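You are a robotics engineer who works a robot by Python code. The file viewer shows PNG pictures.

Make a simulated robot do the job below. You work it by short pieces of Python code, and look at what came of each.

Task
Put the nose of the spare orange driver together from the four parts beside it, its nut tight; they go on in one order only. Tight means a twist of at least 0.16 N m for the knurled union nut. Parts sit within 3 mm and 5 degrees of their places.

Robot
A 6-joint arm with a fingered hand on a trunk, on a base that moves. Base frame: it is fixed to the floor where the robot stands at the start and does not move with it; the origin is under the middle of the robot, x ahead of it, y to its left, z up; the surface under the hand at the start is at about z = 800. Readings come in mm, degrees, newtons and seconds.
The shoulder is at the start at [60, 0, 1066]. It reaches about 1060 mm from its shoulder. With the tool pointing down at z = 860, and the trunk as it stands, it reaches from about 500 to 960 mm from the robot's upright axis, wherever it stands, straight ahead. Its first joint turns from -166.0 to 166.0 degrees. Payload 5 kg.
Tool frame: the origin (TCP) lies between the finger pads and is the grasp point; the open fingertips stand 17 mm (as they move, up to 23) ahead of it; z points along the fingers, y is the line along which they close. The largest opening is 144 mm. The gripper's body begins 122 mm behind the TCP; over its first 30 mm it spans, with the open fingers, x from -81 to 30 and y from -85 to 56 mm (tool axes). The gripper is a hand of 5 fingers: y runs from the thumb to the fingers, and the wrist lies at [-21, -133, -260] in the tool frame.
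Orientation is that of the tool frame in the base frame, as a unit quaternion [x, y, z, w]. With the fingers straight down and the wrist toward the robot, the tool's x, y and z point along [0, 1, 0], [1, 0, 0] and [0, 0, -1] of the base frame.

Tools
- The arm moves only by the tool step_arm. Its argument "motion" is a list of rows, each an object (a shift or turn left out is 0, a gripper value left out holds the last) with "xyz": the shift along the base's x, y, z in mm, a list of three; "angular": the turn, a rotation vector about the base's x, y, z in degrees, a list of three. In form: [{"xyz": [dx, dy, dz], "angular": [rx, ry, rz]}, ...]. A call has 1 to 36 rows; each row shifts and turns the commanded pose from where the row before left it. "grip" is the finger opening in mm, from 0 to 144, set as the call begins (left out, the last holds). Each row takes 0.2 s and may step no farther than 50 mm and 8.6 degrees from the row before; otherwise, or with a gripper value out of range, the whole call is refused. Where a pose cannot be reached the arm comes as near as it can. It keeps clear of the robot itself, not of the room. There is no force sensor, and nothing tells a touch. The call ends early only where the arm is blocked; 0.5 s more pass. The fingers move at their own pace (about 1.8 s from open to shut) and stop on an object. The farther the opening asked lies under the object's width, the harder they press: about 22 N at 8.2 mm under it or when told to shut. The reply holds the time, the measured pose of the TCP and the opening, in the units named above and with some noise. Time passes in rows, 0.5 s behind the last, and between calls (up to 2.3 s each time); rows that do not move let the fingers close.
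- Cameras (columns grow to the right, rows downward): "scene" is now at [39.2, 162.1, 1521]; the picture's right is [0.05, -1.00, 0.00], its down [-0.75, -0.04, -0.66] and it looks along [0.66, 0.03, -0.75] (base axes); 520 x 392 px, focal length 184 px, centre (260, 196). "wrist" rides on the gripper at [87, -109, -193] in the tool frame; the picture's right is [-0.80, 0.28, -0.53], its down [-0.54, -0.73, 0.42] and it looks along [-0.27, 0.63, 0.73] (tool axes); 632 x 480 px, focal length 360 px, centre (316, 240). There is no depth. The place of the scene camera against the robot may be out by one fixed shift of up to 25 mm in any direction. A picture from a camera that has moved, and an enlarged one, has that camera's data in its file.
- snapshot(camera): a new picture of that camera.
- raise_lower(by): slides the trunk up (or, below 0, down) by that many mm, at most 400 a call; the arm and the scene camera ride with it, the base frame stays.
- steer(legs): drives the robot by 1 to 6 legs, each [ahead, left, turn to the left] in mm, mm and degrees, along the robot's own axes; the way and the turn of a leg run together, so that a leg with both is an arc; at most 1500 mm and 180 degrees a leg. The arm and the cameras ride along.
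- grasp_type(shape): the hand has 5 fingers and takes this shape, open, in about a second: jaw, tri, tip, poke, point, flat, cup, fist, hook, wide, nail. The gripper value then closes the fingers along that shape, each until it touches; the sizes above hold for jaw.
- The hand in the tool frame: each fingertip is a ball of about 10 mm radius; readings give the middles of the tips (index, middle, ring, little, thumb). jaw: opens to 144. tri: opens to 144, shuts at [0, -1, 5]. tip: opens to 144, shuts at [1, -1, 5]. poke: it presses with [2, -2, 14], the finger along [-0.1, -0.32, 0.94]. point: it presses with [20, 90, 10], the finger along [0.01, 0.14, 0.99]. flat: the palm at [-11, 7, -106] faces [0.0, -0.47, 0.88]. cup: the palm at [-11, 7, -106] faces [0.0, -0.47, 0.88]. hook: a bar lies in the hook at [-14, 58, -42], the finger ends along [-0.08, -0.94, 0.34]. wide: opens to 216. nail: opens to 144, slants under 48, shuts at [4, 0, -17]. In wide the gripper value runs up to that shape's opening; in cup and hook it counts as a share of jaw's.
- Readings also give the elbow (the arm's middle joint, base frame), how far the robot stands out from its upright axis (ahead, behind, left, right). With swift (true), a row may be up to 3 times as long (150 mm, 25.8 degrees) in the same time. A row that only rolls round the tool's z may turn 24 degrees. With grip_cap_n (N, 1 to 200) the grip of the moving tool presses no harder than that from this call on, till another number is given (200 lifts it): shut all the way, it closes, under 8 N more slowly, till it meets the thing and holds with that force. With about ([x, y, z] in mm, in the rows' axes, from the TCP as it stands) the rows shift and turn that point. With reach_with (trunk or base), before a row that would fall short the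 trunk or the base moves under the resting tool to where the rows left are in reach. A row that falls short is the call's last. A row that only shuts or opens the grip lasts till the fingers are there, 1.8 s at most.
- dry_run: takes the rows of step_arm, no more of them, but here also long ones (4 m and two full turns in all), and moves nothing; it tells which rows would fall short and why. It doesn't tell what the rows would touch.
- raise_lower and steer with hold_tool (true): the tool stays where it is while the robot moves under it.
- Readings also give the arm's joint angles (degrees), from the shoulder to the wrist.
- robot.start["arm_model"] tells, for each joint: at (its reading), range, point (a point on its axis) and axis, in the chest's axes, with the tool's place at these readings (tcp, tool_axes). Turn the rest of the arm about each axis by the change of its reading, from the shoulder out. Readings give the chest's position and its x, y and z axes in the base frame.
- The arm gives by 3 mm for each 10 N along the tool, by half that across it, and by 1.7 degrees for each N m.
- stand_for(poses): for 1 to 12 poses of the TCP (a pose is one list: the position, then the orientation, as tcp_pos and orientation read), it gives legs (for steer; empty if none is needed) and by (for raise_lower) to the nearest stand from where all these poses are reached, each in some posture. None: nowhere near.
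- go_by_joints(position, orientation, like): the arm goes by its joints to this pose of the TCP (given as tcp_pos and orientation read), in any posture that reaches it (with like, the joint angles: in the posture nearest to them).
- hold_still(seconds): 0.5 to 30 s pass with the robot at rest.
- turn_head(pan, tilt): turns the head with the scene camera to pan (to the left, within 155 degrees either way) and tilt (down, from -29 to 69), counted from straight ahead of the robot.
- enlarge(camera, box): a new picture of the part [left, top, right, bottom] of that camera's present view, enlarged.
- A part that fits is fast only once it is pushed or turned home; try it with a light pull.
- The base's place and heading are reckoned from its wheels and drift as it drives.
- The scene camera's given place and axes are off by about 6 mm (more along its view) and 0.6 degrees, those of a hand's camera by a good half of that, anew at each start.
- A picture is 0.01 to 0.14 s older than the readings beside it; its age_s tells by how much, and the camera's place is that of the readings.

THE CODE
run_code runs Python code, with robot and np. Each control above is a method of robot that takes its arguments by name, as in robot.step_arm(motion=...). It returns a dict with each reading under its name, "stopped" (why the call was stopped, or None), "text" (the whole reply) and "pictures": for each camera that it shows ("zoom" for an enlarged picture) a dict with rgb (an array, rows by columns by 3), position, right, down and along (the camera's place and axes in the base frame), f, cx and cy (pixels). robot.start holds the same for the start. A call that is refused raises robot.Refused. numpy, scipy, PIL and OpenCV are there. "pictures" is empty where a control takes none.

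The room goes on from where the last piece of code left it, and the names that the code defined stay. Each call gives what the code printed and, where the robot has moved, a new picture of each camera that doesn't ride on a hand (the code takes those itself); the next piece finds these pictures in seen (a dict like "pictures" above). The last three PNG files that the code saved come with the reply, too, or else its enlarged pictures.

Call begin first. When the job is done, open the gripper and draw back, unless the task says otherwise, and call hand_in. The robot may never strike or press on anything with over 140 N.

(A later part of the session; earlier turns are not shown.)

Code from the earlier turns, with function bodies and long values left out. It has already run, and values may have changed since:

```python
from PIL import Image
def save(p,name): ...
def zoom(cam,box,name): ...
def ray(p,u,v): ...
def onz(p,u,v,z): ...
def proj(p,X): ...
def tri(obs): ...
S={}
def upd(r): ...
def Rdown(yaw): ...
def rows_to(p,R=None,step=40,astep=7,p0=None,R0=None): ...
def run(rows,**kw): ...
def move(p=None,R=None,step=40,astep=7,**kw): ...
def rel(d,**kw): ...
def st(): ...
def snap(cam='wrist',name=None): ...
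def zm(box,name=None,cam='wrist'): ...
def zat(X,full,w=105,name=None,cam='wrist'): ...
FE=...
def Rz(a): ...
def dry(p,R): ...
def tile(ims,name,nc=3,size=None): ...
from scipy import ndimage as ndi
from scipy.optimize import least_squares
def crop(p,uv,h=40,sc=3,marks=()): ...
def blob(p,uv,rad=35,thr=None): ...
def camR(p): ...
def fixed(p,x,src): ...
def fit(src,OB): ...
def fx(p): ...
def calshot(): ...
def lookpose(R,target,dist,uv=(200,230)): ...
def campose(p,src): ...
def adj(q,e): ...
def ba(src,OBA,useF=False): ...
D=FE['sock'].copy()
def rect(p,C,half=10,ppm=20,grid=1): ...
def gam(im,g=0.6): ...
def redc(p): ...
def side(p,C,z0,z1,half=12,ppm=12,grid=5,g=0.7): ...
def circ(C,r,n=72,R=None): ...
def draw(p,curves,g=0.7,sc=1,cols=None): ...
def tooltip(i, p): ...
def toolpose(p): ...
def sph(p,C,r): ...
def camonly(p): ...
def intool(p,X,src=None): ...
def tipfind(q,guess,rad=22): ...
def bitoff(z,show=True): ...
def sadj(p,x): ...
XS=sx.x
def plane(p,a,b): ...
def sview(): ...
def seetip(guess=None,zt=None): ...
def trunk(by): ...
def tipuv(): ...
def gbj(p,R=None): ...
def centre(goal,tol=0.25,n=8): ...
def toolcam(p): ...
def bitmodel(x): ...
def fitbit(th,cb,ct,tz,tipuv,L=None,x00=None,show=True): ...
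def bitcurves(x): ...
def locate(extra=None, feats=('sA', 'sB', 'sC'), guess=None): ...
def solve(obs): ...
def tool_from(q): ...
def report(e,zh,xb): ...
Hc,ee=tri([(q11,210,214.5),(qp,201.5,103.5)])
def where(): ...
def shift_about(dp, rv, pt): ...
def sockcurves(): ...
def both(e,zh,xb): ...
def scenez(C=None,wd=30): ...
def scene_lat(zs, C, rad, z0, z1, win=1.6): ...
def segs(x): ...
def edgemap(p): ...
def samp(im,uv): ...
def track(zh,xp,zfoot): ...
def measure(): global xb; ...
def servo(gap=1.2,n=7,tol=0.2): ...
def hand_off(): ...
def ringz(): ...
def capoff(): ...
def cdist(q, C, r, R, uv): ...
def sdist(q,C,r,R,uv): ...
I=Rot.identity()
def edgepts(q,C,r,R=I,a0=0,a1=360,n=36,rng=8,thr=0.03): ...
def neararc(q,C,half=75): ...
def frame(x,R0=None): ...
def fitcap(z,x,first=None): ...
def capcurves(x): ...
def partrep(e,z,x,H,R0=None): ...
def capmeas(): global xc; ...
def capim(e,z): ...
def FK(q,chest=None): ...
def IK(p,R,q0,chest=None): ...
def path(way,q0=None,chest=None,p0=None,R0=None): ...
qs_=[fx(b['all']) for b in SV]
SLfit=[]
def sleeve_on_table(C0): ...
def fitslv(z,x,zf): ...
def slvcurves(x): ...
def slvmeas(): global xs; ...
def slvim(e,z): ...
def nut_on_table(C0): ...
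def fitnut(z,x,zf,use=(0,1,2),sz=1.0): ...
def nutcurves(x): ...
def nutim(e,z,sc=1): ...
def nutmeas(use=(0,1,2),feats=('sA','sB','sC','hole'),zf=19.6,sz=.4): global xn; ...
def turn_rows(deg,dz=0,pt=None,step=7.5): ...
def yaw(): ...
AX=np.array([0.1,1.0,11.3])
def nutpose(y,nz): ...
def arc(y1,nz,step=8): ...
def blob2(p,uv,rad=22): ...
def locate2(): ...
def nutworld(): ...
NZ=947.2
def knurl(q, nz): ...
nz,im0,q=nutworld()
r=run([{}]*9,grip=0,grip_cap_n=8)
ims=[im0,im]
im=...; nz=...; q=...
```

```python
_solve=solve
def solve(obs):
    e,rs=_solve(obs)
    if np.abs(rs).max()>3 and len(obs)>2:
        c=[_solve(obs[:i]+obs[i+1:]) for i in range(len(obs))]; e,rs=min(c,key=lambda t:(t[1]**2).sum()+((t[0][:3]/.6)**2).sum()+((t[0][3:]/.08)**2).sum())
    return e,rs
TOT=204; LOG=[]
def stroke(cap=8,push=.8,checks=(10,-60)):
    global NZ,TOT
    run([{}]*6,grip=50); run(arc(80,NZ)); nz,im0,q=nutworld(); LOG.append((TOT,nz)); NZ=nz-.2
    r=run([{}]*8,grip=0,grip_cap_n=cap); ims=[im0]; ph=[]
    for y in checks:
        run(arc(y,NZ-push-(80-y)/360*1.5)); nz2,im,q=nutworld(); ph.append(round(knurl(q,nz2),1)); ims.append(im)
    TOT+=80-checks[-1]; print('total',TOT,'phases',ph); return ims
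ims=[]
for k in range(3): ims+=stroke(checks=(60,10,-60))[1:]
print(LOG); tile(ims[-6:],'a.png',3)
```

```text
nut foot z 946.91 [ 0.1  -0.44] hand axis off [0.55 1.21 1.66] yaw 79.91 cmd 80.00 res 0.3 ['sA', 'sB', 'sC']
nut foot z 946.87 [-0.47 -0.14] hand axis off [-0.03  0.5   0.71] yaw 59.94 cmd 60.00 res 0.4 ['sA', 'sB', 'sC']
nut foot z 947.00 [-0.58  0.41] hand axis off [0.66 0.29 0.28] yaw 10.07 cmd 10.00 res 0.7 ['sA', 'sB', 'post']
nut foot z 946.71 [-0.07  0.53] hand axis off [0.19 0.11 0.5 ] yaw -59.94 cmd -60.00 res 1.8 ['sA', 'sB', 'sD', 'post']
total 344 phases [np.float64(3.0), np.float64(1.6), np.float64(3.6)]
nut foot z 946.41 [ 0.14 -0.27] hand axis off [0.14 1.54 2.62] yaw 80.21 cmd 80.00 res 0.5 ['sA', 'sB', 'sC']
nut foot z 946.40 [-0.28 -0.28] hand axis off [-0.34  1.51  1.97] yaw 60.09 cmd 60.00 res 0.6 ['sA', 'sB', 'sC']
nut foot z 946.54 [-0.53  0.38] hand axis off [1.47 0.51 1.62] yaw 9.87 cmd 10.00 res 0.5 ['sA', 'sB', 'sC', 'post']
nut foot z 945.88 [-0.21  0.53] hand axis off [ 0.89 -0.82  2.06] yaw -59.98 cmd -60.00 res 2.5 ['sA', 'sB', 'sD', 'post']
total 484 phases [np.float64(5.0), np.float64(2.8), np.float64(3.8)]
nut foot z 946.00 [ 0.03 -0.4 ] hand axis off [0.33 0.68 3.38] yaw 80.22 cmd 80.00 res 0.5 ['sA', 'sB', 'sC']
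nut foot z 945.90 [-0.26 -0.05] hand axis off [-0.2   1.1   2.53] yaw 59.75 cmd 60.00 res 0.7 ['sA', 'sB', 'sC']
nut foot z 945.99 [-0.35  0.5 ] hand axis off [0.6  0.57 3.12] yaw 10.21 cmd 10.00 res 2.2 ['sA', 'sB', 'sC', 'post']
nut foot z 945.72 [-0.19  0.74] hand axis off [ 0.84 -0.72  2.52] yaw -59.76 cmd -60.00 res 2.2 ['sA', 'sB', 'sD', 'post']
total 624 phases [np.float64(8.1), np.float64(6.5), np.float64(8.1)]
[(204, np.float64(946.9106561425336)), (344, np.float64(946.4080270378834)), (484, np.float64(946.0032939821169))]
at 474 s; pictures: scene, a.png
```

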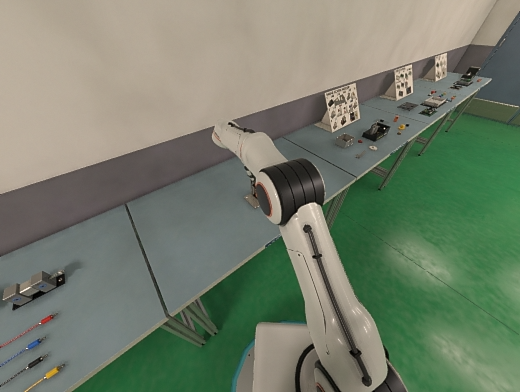

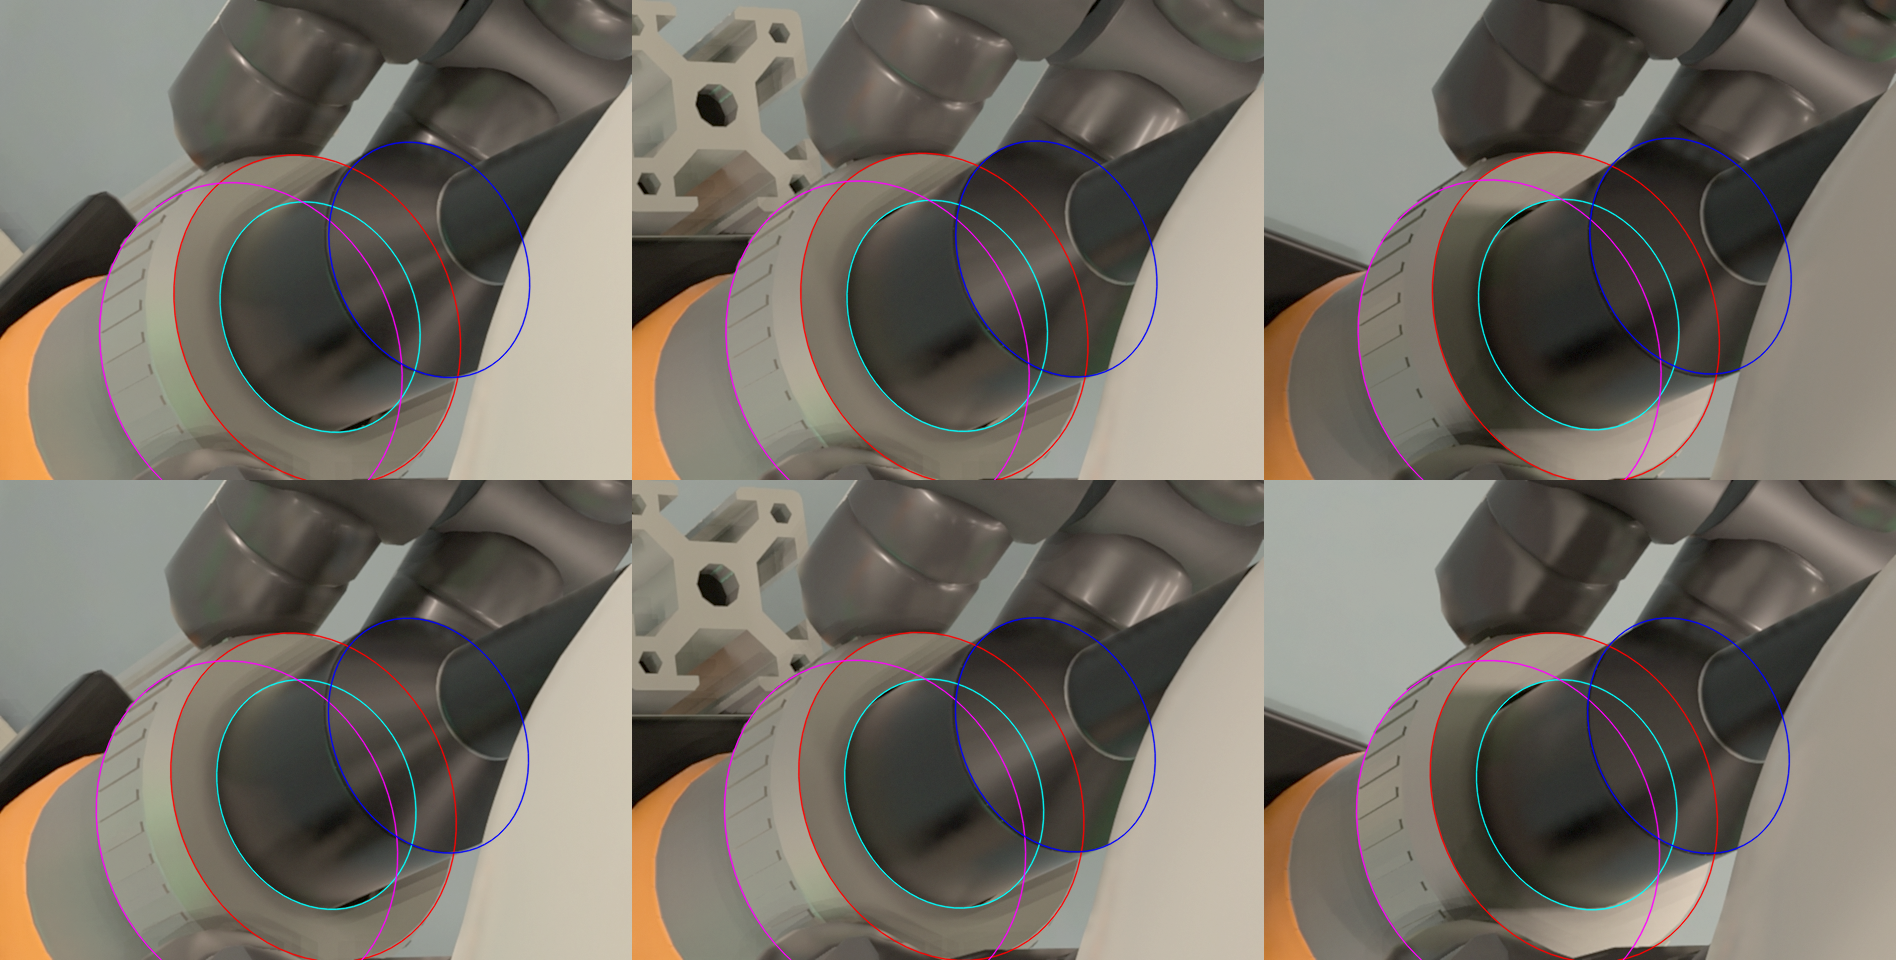

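```python
def stroke(cap=8,push=.4,checks=(60,10,-60)):
    global NZ,TOT
    run([{}]*6,grip=50); run(arc(80,NZ)); nz,im0,q=nutworld(); LOG.append((TOT,round(float(nz),2))); NZ=nz-.2
    act=S['off']+[D[0],D[1],nz]; mine=S['cp']+S['cR'].apply(AX); er=act-mine; er[:2]*=.4; S['cp']=S['cp']+er   # re-reference
    if np.abs(er).max()>.7:
        p,R=nutpose(80,NZ); run(rows_to(p,R))
    r=run([{}]*8,grip=0,grip_cap_n=cap); ims=[im0]; ph=[]
    for y in checks:
        run(arc(y,NZ-push-(80-y)/360*1.1)); nz2,im,q=nutworld(); ph.append(round(float(knurl(q,nz2)),1)); ims.append(im)
    TOT+=80-checks[-1]; print('total',TOT,'phases',ph); st(); return ims
ims=[]
for k in range(4): ims+=stroke(checks=(60,-60))[1:]
print(LOG); tile(ims[-3:],'a.png',3)
```

```text
nut foot z 945.49 [-0.03 -0.24] hand axis off [0.3  0.56 3.44] yaw 80.34 cmd 80.00 res 0.7 ['sA', 'sB', 'sC']
nut foot z 945.37 [-0.35  0.13] hand axis off [-0.35  0.68  0.48] yaw 60.15 cmd 60.00 res 0.3 ['sA', 'sB', 'sC']
nut foot z 945.23 [-0.23  0.66] hand axis off [ 0.35  0.3  -0.09] yaw -59.97 cmd -60.00 res 2.2 ['sA', 'sB', 'sD', 'post']
total 764 phases [8.4, 0.0]
cmd [754.52 206.86 955.76] meas [754.6 206.  955.6] dp [ 0.08 -0.86 -0.16] dR [ 0.09 -0.33  0.13] open 32.5 q [-27.1, 44.5, 0.0, 61.5, -64.9, 89.5, 71.4] chestz 1068.6 t 487.9
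nut foot z 944.91 [ 0.26 -0.22] hand axis off [-0.06  1.24  0.44] yaw 80.33 cmd 80.00 res 0.6 ['sA', 'sB', 'sC']
nut foot z 944.98 [-0.19 -0.31] hand axis off [ 0.24  0.37 -0.19] yaw 59.98 cmd 60.00 res 0.4 ['sA', 'sB', 'sC']
nut foot z 944.83 [-0.19  0.68] hand axis off [-0.18 -0.41 -0.26] yaw -59.77 cmd -60.00 res 2.2 ['sA', 'sB', 'sD', 'post']
total 904 phases [9.7, 9.3]
cmd [754.52 206.86 955.18] meas [754.5 205.6 955.3] dp [-0.02 -1.26  0.12] dR [ 0.06 -0.22  0.38] open 30.8 q [-27.1, 44.3, 0.0, 61.9, -64.8, 89.3, 71.4] chestz 1068.6 t 501.2
nut foot z 944.42 [ 0.18 -0.09] hand axis off [-0.91  0.54  0.18] yaw 80.27 cmd 80.00 res 0.5 ['sA', 'sB', 'sC']
nut foot z 944.45 [-0.15 -0.07] hand axis off [-0.27 -0.38 -0.76] yaw 59.94 cmd 60.00 res 0.2 ['sA', 'sB', 'sC']
nut foot z 944.17 [-0.13  0.5 ] hand axis off [-0.05  0.01 -0.4 ] yaw -59.97 cmd -60.00 res 2.2 ['sA', 'sB', 'sD', 'post']
total 1044 phases [3.5, 5.4]
cmd [754.52 206.86 954.69] meas [755.6 206.  955.8] dp [ 1.08 -0.86  1.11] dR [ 0.17 -0.19  0.13] open 33.8 q [-27.0, 44.3, 0.0, 62.0, -64.6, 89.1, 71.6] chestz 1067.8 t 514.4
nut foot z 944.03 [-0.01 -0.06] hand axis off [ 0.07 -0.02 -0.14] yaw 79.98 cmd 80.00 res 0.5 ['sA', 'sB', 'sC']
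nut foot z 943.94 [-0.04  0.03] hand axis off [ 0.    0.08 -0.53] yaw 60.01 cmd 60.00 res 0.3 ['sA', 'sB', 'sC']
nut foot z 943.88 [-0.25  0.67] hand axis off [ 0.08 -0.56 -0.85] yaw -60.12 cmd -60.00 res 2.0 ['sA', 'sB', 'sD', 'post']
total 1184 phases [4.6, 5.2]
cmd [754.52 206.86 954.31] meas [755.1 205.5 955. ] dp [ 0.58 -1.36  0.69] dR [ 0.08  0.14 -0.09] open 33.7 q [-27.0, 44.8, 0.0, 61.4, -64.7, 89.7, 71.2] chestz 1068.3 t 527.7
[(204, np.float64(946.9106561425336)), (344, np.float64(946.4080270378834)), (484, np.float64(946.0032939821169)), (624, 945.49), (764, 944.91), (904, 944.42), (1044, 944.03)]
at 528 s; pictures: scene, a.png
```

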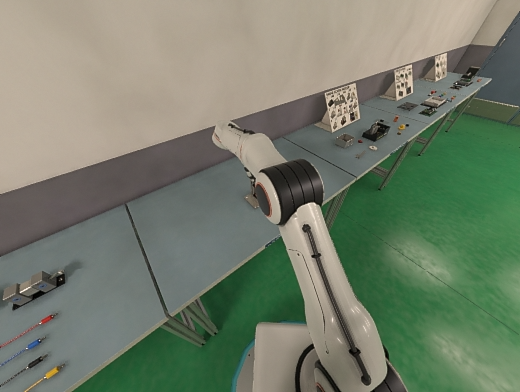

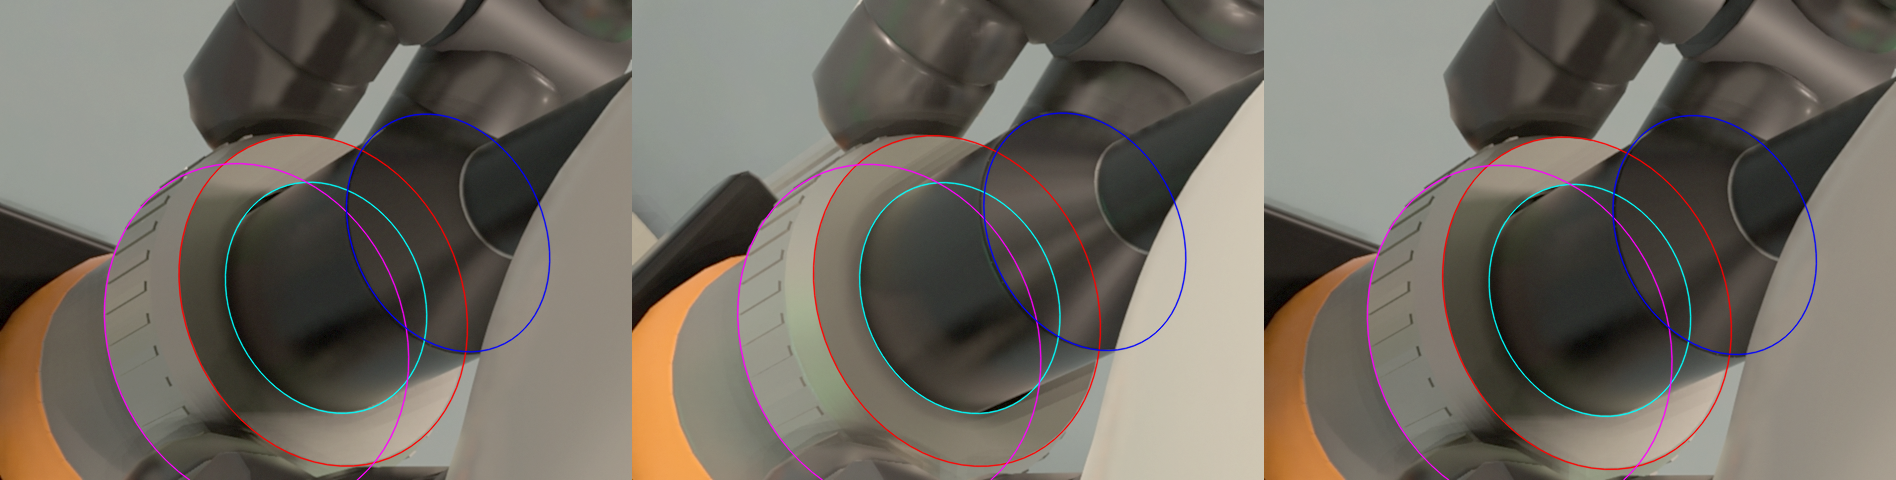

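```python
ims=[]
for k in range(3):
    ims+=stroke(checks=(65,40,15,-35,-60))[1:]
    if len(LOG)>1 and LOG[-2][1]-LOG[-1][1]<.2: break
print(LOG[-5:]); tile(ims[-3:],'a.png',3)
```

```text
nut foot z 943.45 [ 0.38 -0.02] hand axis off [-0.44 -0.17 -0.13] yaw 80.37 cmd 80.00 res 0.7 ['sA', 'sB', 'sC']
nut foot z 943.44 [-0.06 -0.06] hand axis off [-0.95  0.84 -1.21] yaw 65.37 cmd 65.00 res 0.6 ['sA', 'sB', 'sC']
nut foot z 943.65 [-0.45  0.09] hand axis off [ 0.03  0.93 -1.44] yaw 40.07 cmd 40.00 res 0.5 ['sA', 'sB', 'sC']
nut foot z 943.69 [-0.62  0.2 ] hand axis off [ 0.88 -0.12 -1.98] yaw 14.99 cmd 15.00 res 1.1 ['sA', 'sB', 'sC', 'post']
nut foot z 943.24 [-0.23  0.39] hand axis off [-0.02 -0.88 -1.34] yaw -34.74 cmd -35.00 res 1.1 ['sA', 'sB', 'post']
nut foot z 943.41 [-0.19  0.63] hand axis off [-0.43 -1.   -1.49] yaw -59.94 cmd -60.00 res 2.0 ['sA', 'sB', 'sD', 'post']
total 1324 phases [4.8, 4.8, 2.7, 3.2, 3.9]
cmd [754.52 206.86 953.72] meas [754.  206.6 952. ] dp [-0.52 -0.26 -1.72] dR [ 0.06 -0.22  0.13] open 33.3 q [-27.0, 44.3, 0.0, 62.4, -64.7, 88.8, 72.1] chestz 1069.2 t 542.4
nut foot z 942.91 [0.28 0.13] hand axis off [ 0.14 -0.32  0.22] yaw 80.35 cmd 80.00 res 0.8 ['sA', 'sB', 'sC']
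nut foot z 943.18 [-0.52 -0.15] hand axis off [ 0.36  1.24 -0.78] yaw 65.51 cmd 65.00 res 1.1 ['sA', 'sB', 'sC']
nut foot z 943.31 [-0.52  0.14] hand axis off [ 0.86  0.9  -1.09] yaw 40.51 cmd 40.00 res 1.0 ['sA', 'sB', 'sC']
nut foot z 943.18 [-0.38  0.37] hand axis off [ 1.12  0.04 -1.06] yaw 15.41 cmd 15.00 res 0.8 ['sA', 'sB', 'post']
nut foot z 942.82 [-0.25  0.61] hand axis off [ 0.66 -0.63 -0.89] yaw -34.58 cmd -35.00 res 1.7 ['sA', 'sB', 'post']
nut foot z 942.96 [-0.22  0.69] hand axis off [ 0.71 -0.6  -0.74] yaw -59.39 cmd -60.00 res 1.8 ['sA', 'sB', 'sD', 'post']
total 1464 phases [2.6, 2.3, 1.4, 2.7, 0.7]
cmd [754.52 206.86 953.18] meas [755.1 206.9 952. ] dp [ 0.58  0.04 -1.18] dR [-0.08 -0.14  0.74] open 30.6 q [-27.0, 44.4, 0.0, 62.1, -64.7, 88.7, 71.3] chestz 1068.9 t 556.9
nut foot z 942.58 [ 0.2  -0.24] hand axis off [-0.68  0.36 -0.89] yaw 80.27 cmd 80.00 res 0.7 ['sA', 'sB', 'sC']
nut foot z 942.62 [-0.12 -0.25] hand axis off [-0.32  0.87 -1.21] yaw 65.32 cmd 65.00 res 0.4 ['sA', 'sB', 'sC']
nut foot z 942.76 [-0.29  0.25] hand axis off [ 0.57  0.71 -1.5 ] yaw 40.33 cmd 40.00 res 0.6 ['sA', 'sB', 'sC']
nut foot z 942.97 [-0.53  0.37] hand axis off [ 0.46  0.41 -1.18] yaw 15.17 cmd 15.00 res 0.5 ['sA', 'sB', 'post']
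nut foot z 942.73 [-0.27  0.45] hand axis off [ 0.11 -0.72 -0.46] yaw -34.76 cmd -35.00 res 1.1 ['sA', 'sB', 'post']
nut foot z 942.86 [-0.14  0.58] hand axis off [ 1.11  0.83 -1.08] yaw -59.45 cmd -60.00 res 1.9 ['sA', 'sB', 'sD', 'post']
total 1604 phases [6.0, 9.6, 5.0, 5.8, 0.6]
cmd [754.52 206.86 952.86] meas [755.3 207.7 952.6] dp [ 0.78  0.84 -0.26] dR [ 0.09 -0.33  0.63] open 33.5 q [-27.1, 44.3, 0.0, 62.3, -64.6, 88.4, 71.8] chestz 1067.8 t 572.8
[(904, 944.42), (1044, 944.03), (1184, 943.45), (1324, 942.91), (1464, 942.58)]
at 573 s; pictures: scene, a.png
```

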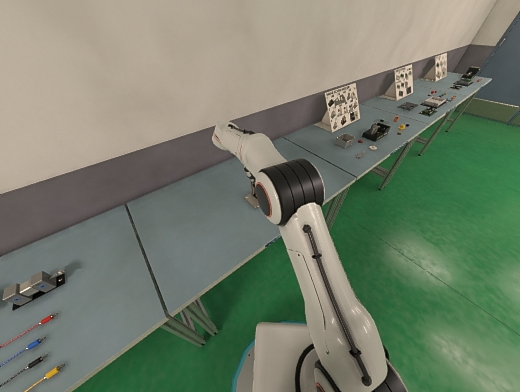

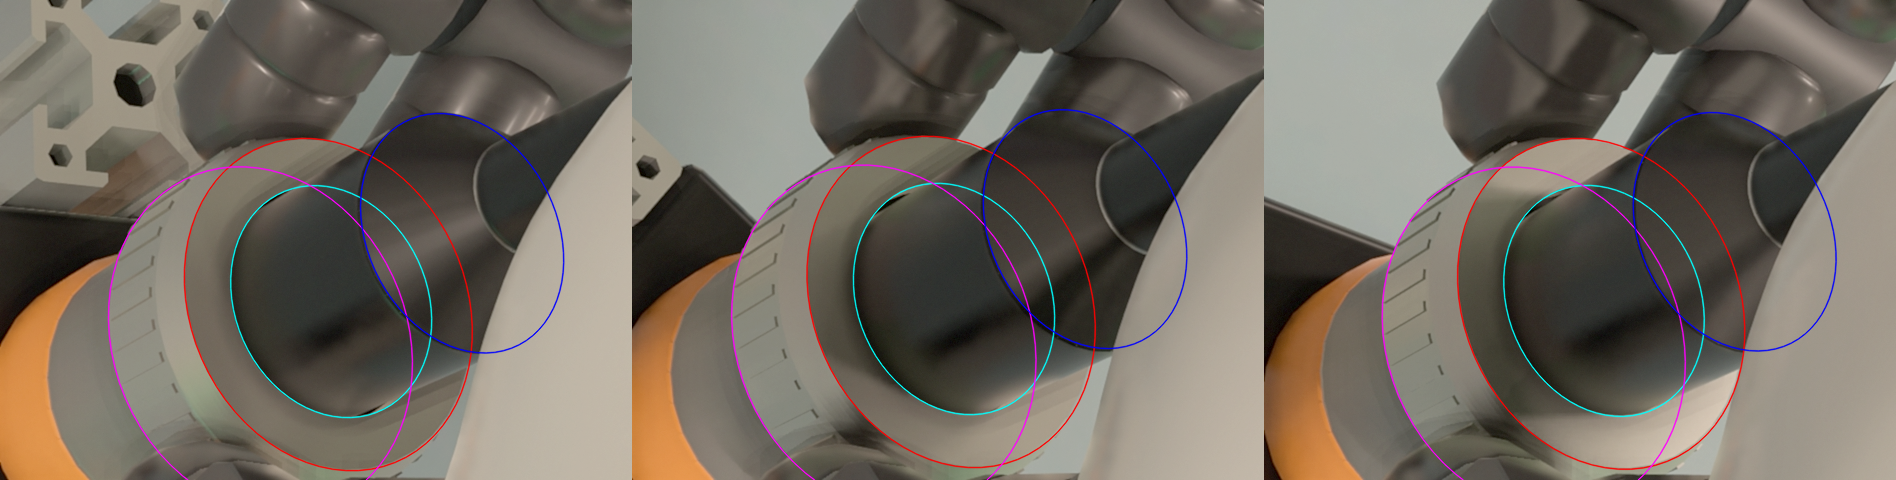

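```python
def wphase(q,nz):
    a0,_=neararc(q,D,0); a=np.round(a0/10)*10+np.arange(-50,-10,.1); hh=np.linspace(3,9,6)[:,None]
    P=np.stack([S['nc'][0]+20.15*np.cos(np.radians(a))[None]+0*hh,S['nc'][1]+20.15*np.sin(np.radians(a))[None]+0*hh,nz+hh+0*a[None]],-1)
    pr=samp(q['rgb'].astype(np.float32),proj(q,P)).mean((0,2)); pr=pr-ndi.gaussian_filter1d(pr,20)
    return round(float(pr.reshape(4,100).mean(0).argmin()*.1),1)
S['nc']=D[:2]
def lag(): return S['yw']-yaw()
NZ=942.5
run([{}]*6,grip=50); ims=[]
for cap in (8,14,14):
    run(arc(65,NZ)); nz,im,q=nutworld(); b0=lag(); print('== open: lag %.2f'%b0,'world phase',wphase(q,942.6)); ims.append(im)
    r=run([{}]*9,grip=0,grip_cap_n=cap); nz,im,q=nutworld(); print('== shut %d: lag %.2f'%(cap,lag()-b0),'world phase',wphase(q,942.6),r['opening'])
    for y in (58,51,44):
        run(arc(y,NZ,step=3.5)); nz,im,q=nutworld(); print('== turned: lag %.2f'%(lag()-b0),'world phase',wphase(q,942.6),S['r']['fingertips'][0],S['r']['fingertips'][4])
    ims.append(im)
    run([{}]*6,grip=50); nz,im,q=nutworld(); print('== released: lag %.2f'%(lag()-b0),'world phase',wphase(q,942.6))
tile(ims,'a.png',3)
```

```text
nut foot z 942.61 [ 0.01 -0.2 ] hand axis off [ 0.54 -0.07  0.97] yaw 65.53 cmd 65.00 res 1.2 ['sA', 'sB', 'sC']
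== open: lag 0.53 world phase 1.6
nut foot z 942.71 [-0.23 -0.11] hand axis off [-0.13  0.42  0.41] yaw 65.35 cmd 65.00 res 0.8 ['sA', 'sB', 'sC']
== shut 8: lag -0.18 world phase 0.9 35.1
nut foot z 942.73 [-0.56  0.07] hand axis off [-0.1   0.67  0.25] yaw 58.77 cmd 58.00 res 1.1 ['sA', 'sB', 'sC']
== turned: lag 0.24 world phase 9.8 [12.9, 26.1, 4.5] [-1.4, -28.4, 3.9]
nut foot z 942.70 [-0.3   0.08] hand axis off [ 0.57  0.25 -0.1 ] yaw 51.33 cmd 51.00 res 0.6 ['sA', 'sB', 'sC']
== turned: lag -0.20 world phase 0.2 [12.4, 25.1, 5.0] [0.3, -28.7, 3.3]
nut foot z 942.80 [-0.25 -0.06] hand axis off [ 0.95 -0.07 -0.05] yaw 44.58 cmd 44.00 res 0.7 ['sA', 'sB', 'sC']
== turned: lag 0.05 world phase 0.8 [12.4, 25.1, 5.0] [0.3, -28.7, 3.3]
nut foot z 942.74 [-0.09  0.06] hand axis off [ 1.02  0.   -0.07] yaw 44.50 cmd 44.00 res 0.8 ['sA', 'sB', 'sC']
== released: lag -0.03 world phase 0.7
nut foot z 942.57 [ 0.19 -0.17] hand axis off [0.31 0.7  0.56] yaw 65.38 cmd 65.00 res 0.9 ['sA', 'sB', 'sC']
== open: lag 0.38 world phase 1.7
nut foot z 942.55 [ 0.09 -0.13] hand axis off [0.27 0.41 0.22] yaw 65.32 cmd 65.00 res 0.7 ['sA', 'sB', 'sC']
== shut 14: lag -0.06 world phase 1.4 31.5
nut foot z 942.70 [-0.41 -0.04] hand axis off [-0.47  0.66  0.2 ] yaw 58.72 cmd 58.00 res 0.9 ['sA', 'sB', 'sC']
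== turned: lag 0.33 world phase 0.3 [13.4, 25.0, 6.5] [-1.1, -27.3, 4.2]
nut foot z 942.66 [-0.29  0.08] hand axis off [0.71 0.12 0.39] yaw 51.35 cmd 51.00 res 0.4 ['sA', 'sB', 'sC']
== turned: lag -0.04 world phase 0.2 [12.9, 24.4, 5.8] [-0.3, -27.4, 4.3]
nut foot z 943.01 [-0.55  0.15] hand axis off [ 0.23  0.74 -0.  ] yaw 44.80 cmd 44.00 res 1.2 ['sA', 'sB', 'sC']
== turned: lag 0.41 world phase 0.0 [12.9, 24.4, 5.8] [0.7, -26.5, 3.9]
nut foot z 942.85 [-0.45 -0.02] hand axis off [0.22 0.24 0.68] yaw 44.56 cmd 44.00 res 0.6 ['sA', 'sB', 'sC']
== released: lag 0.17 world phase 0.8
nut foot z 942.69 [-0.2  -0.18] hand axis off [0.45 0.25 0.6 ] yaw 65.51 cmd 65.00 res 1.0 ['sA', 'sB', 'sC']
== open: lag 0.51 world phase 1.2
nut foot z 942.67 [-0.26 -0.15] hand axis off [0.14 0.59 0.29] yaw 65.39 cmd 65.00 res 0.6 ['sA', 'sB', 'sC']
== shut 14: lag -0.11 world phase 0.8 32.5
nut foot z 942.73 [-0.34  0.12] hand axis off [-0.08  0.9   0.45] yaw 58.75 cmd 58.00 res 1.0 ['sA', 'sB', 'sC']
== turned: lag 0.24 world phase 0.0 [13.1, 23.6, 6.1] [-2.2, -27.9, 3.7]
nut foot z 942.73 [-0.4   0.09] hand axis off [ 1.12 -0.11  0.12] yaw 51.55 cmd 51.00 res 0.8 ['sA', 'sB', 'sC']
== turned: lag 0.05 world phase 0.1 [13.4, 24.9, 6.4] [-2.2, -27.9, 3.7]
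nut foot z 942.84 [-0.38  0.04] hand axis off [ 0.54  0.48 -0.03] yaw 44.81 cmd 44.00 res 0.7 ['sA', 'sB', 'sC']
== turned: lag 0.31 world phase 0.4 [13.0, 23.7, 5.7] [0.0, -26.6, 3.5]
nut foot z 942.81 [-0.32 -0.03] hand axis off [ 0.62 -0.03  0.67] yaw 44.58 cmd 44.00 res 0.6 ['sA', 'sB', 'sC']
== released: lag 0.07 world phase 0.9
at 603 s; pictures: scene, a.png
```

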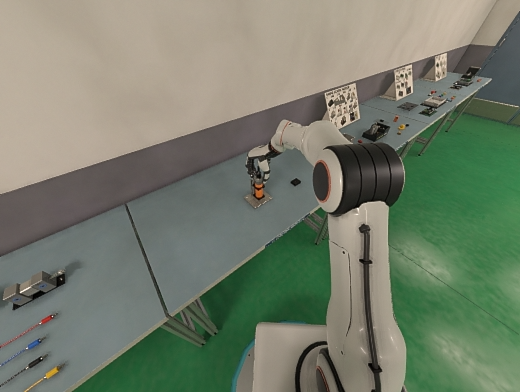

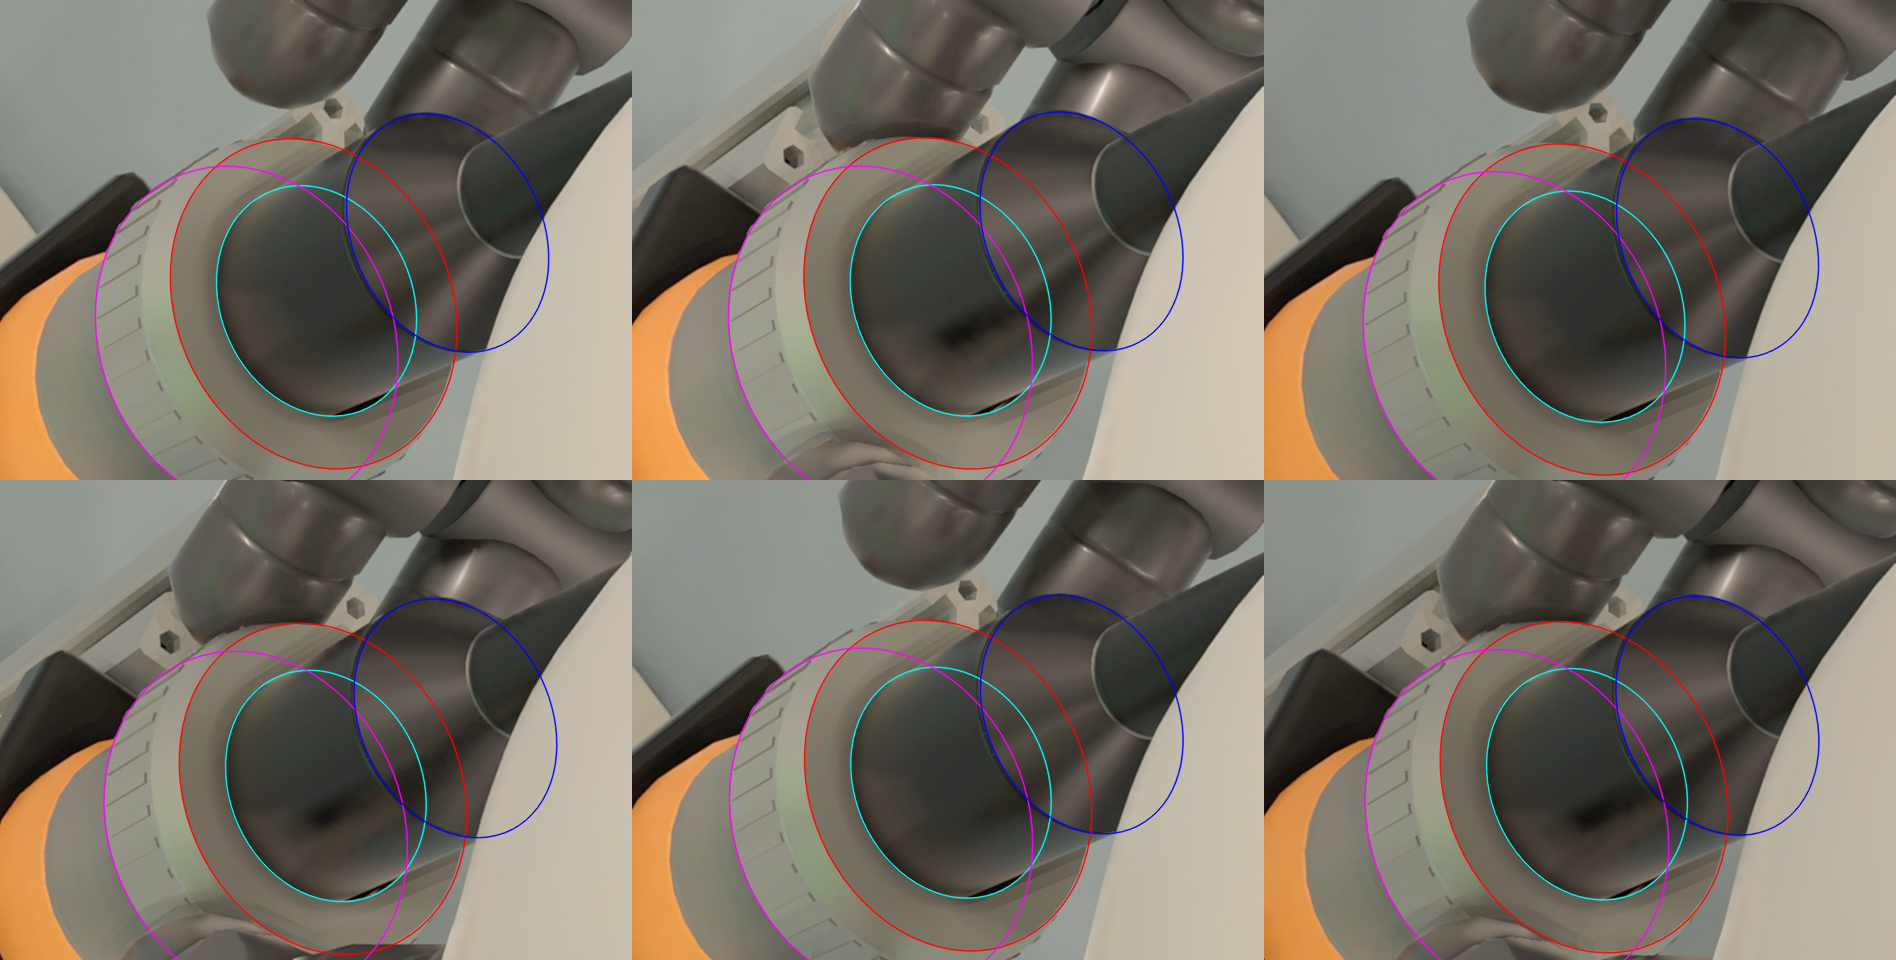

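```python
import io,contextlib
def qmeas():
    with contextlib.redirect_stdout(io.StringIO()): nz,im,q=nutworld()
    o,Rt=tool_from(q); rv=(Rt*S['cR'].inv()).as_rotvec(degrees=True)
    return nz,im,q,rv,o-S['cp']
ims=[]
for rep in range(2):
    run(arc(65,NZ)); nz,im,q,rv0,dp0=qmeas(); print('open',rv0,dp0,'phase',wphase(q,942.6),'z %.2f'%nz)
    r=run([{}]*10,grip=0,grip_cap_n=200); nz,im,q,rv,dp=qmeas(); print('shut',rv-rv0,dp-dp0,'phase',wphase(q,942.6),r['opening'],r['fingertips'][0],r['fingertips'][4])
    for y in (61,57,53,49,45,41):
        run(arc(y,NZ,step=2)); nz,im,q,rv,dp=qmeas(); print('turn',y,rv-rv0,dp-dp0,'phase',wphase(q,942.6),'z %.2f'%nz,S['r']['opening'],S['r']['fingertips'][0],S['r']['fingertips'][4])
    ims.append(im)
    run([{}]*6,grip=50); nz,im,q,rv1,dp1=qmeas(); print('released: spring-back',rv-rv1,dp-dp1,'phase',wphase(q,942.6),'z %.2f'%nz)
tile(ims,'a.png',2)
```

```text
open [ 0.05 -0.27  0.46] [ 1.17 -0.28  0.91] phase 1.8 z 942.65
shut [-0.03  0.03 -0.02] [-0.56 -0.22 -0.63] phase 0.6 30.9 [11.7, 25.6, 5.0] [0.1, -26.1, 3.6]
turn 61 [-0.04  0.27  0.17] [-1.19  0.23 -0.68] phase 0.4 z 942.70 30.6 [11.6, 24.9, 5.6] [-1.9, -25.9, 4.2]
turn 57 [0.03 0.25 0.21] [-0.83  0.19 -0.65] phase 0.5 z 942.59 30.2 [11.6, 24.9, 5.6] [-3.6, -26.3, 3.9]
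turn 53 [-0.05  0.33  0.37] [-0.55 -0.55 -0.64] phase 0.0 z 942.77 30.1 [12.7, 24.5, 4.7] [-2.6, -26.1, 3.8]
turn 49 [-0.12  0.1   0.39] [ 0.01 -0.69 -0.51] phase 6.1 z 942.74 29.8 [11.8, 24.7, 5.2] [-2.2, -26.9, 3.9]
turn 45 [-0.27  0.21  0.37] [ 0.24 -1.18 -0.4 ] phase 3.4 z 942.78 29.4 [11.8, 24.7, 5.2] [-1.0, -26.9, 4.1]
turn 41 [-0.02  0.32  0.05] [-0.49 -0.39 -0.33] phase 2.8 z 942.98 29.4 [11.8, 24.7, 5.2] [4.1, -26.3, 4.3]
released: spring-back [-0.06  0.02  0.34] [ 0.07 -0.19  0.12] phase 3.5 z 942.85
open [ 0.17 -0.28  0.41] [ 1.23 -0.49  1.16] phase 4.0 z 942.56
shut [-0.01  0.09 -0.14] [-0.08 -0.5  -0.53] phase 3.8 30.2 [12.9, 25.1, 5.5] [0.6, -26.0, 4.7]
turn 61 [-0.22  0.39  0.25] [-0.91  0.12 -0.45] phase 3.0 z 942.57 30.3 [13.1, 24.9, 4.5] [-1.4, -26.2, 4.3]
turn 57 [-0.2   0.31  0.46] [-1.39  0.12 -0.52] phase 3.4 z 942.70 28.6 [12.7, 25.9, 6.2] [-3.3, -25.8, 4.0]
turn 53 [-0.3   0.4   1.01] [-1.56  0.59 -0.48] phase 2.2 z 942.72 28.8 [13.4, 23.2, 5.5] [-4.9, -25.9, 4.5]
turn 49 [-0.16  0.37  0.81] [-1.35  0.14 -0.64] phase 2.5 z 942.69 29.4 [12.6, 25.9, 5.8] [-1.8, -26.7, 4.2]
turn 45 [-0.35  0.11  0.74] [ 0.6  -2.27 -0.43] phase 2.3 z 942.75 29.0 [12.6, 25.9, 5.8] [-1.3, -26.0, 3.7]
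turn 41 [-0.44 -0.08  0.92] [ 0.92 -2.5  -0.44] phase 2.0 z 942.72 28.8 [12.6, 25.9, 5.8] [-2.8, -26.2, 3.9]
released: spring-back [-0.08 -0.16  0.75] [ 1.07 -1.42 -0.04] phase 3.4 z 942.69
at 625 s; pictures: scene, a.png
```

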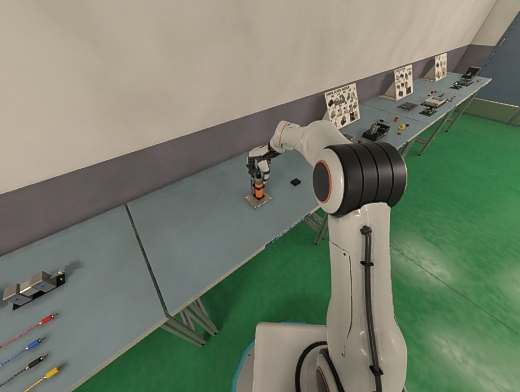

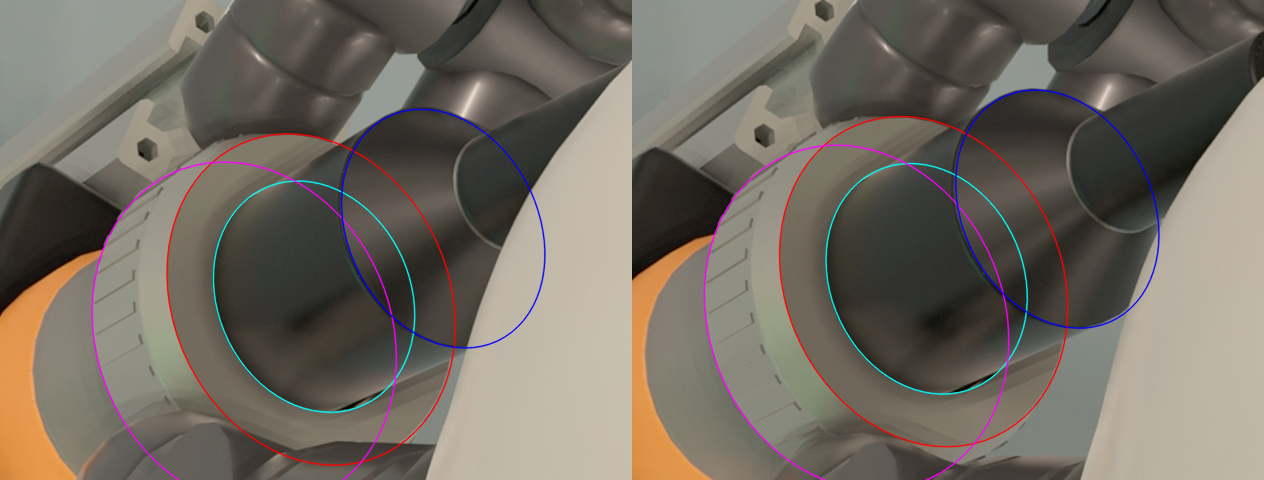

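```python
run(arc(20,NZ)); rel([0,0,125],step=14); move([650,90,1085],Rdown(15)); upd(robot.hold_still(seconds=.7)); st()
zs=scenez(D+[0,0,10],40)
w,e,rs,used=locate2(); print(used,rs); z=zat(D+[0,0,5],fx(w),105); q=adj(fx(z),e)
tile([side(q,D,915,1030,24,8),side(adj(zs,XS),D,915,1030,24,8)],'b.png',2)
Image.fromarray(draw(q,[circ([D[0],D[1],942.3],20.1),circ([D[0],D[1],957.1],18.5),circ([D[0],D[1],983],12.42),circ([D[0],D[1],1019.6],5)],.7,2)).save('a.png')
# flange thickness from the bench view of the sleeve
q0=qs_[1]; x=SLfit[1]
P=[(329,600),(345,680),(400,755),(490,783),(570,765)]
print('flange top',least_squares(lambda h:[cdist(q0,np.r_[x[:2],h[0]],14.22,I,np.array(u)/2) for u in P],[803.]).x-800)
```

```text
cmd [ 650.   90. 1085.] meas [ 650.9   87.  1082.9] dp [ 0.9 -3.  -2.1] dR [-0.09  0.07  0.44] open 48.8 q [-3.8, 3.9, 0.0, 102.0, -0.3, 44.5, -29.9] chestz 1068.8 t 630.5
['sA', 'sB', 'sC'] [-0.48  0.17  0.5   0.21  0.02 -0.36]
flange top [2.93]
at 630 s; pictures: scene, b.png, a.png
```

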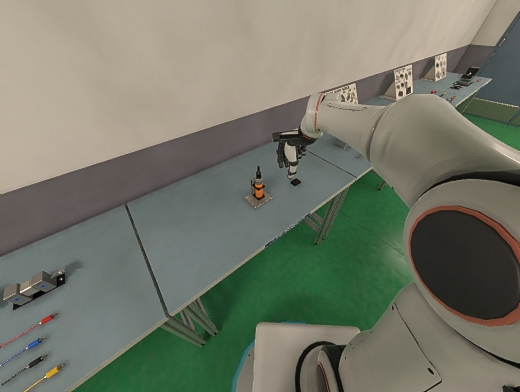

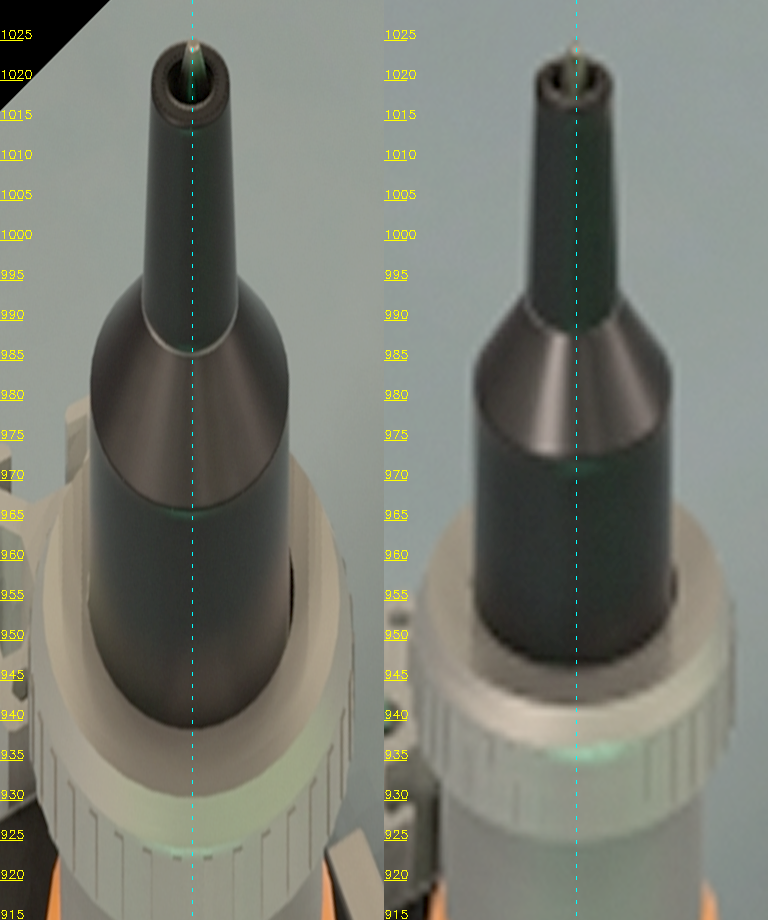

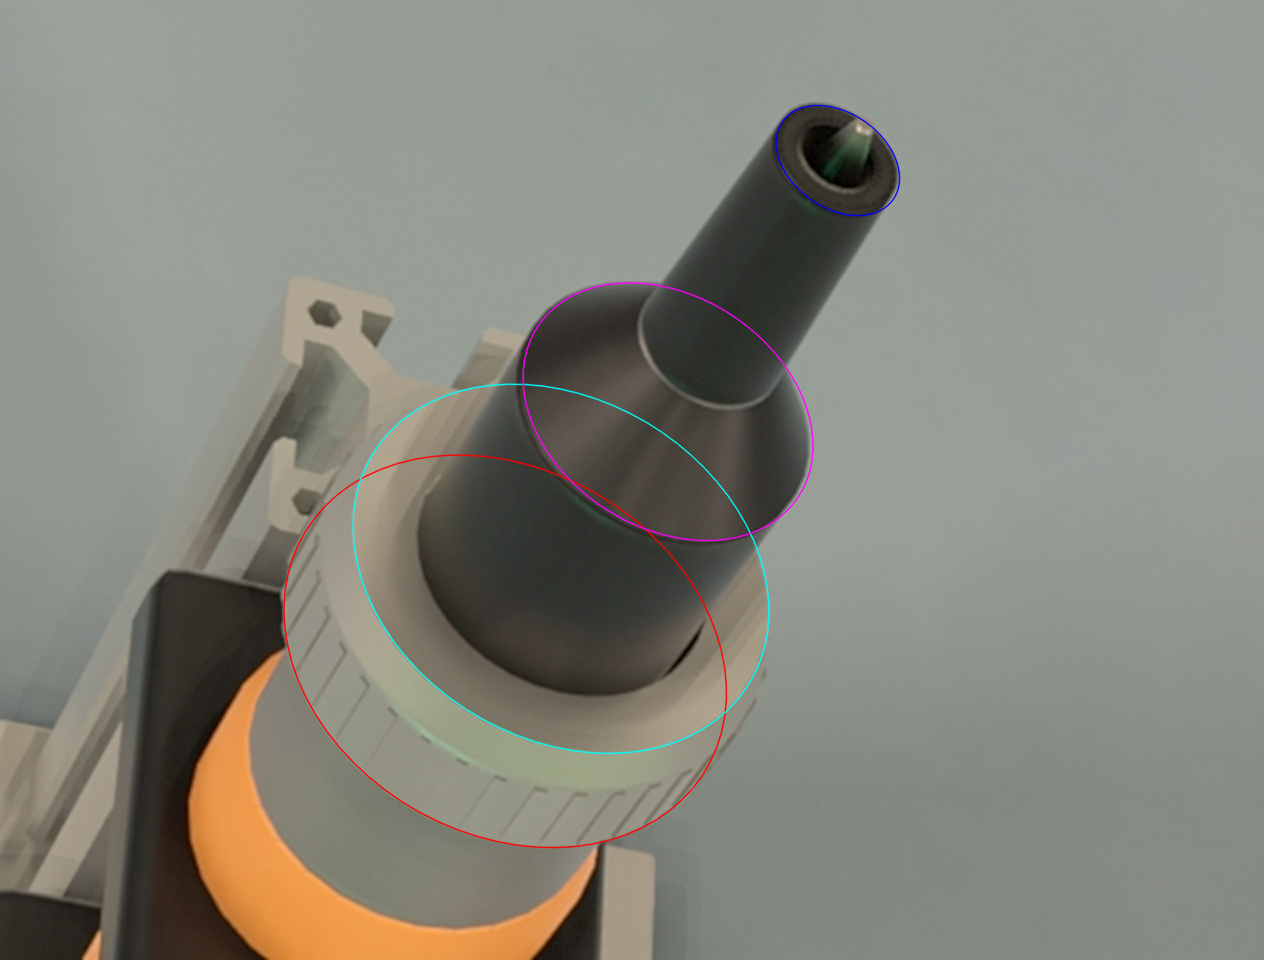

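```python
move([540,20,1120],Rdown(0),grip=144); upd(robot.hold_still(seconds=2)); st()
sc=snap('scene'); zm([175,160,325,260],'a.png','scene')
```

```text
cmd [ 540.   20. 1120.] meas [ 542.2   19.  1120.9] dp [ 2.2 -1.   0.9] dR [0.   0.   0.49] open 138.6 q [0.7, -16.3, 0.0, 116.8, -12.0, 49.5, -14.5] chestz 1068.3 t 634.1
at 634 s; pictures: scene, a.png
```

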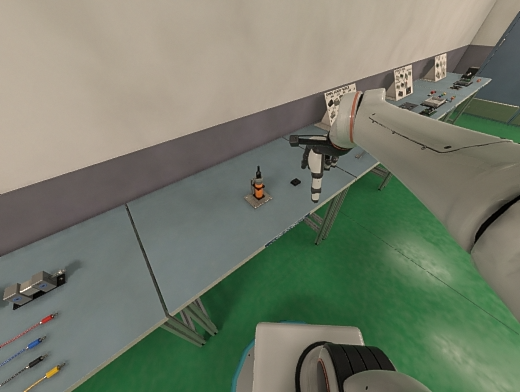

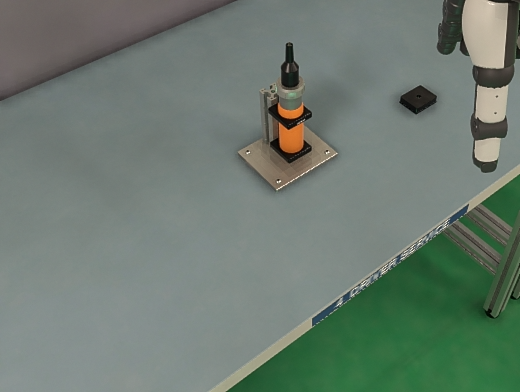

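Request:
hand_in()

```text
Handed in.
```

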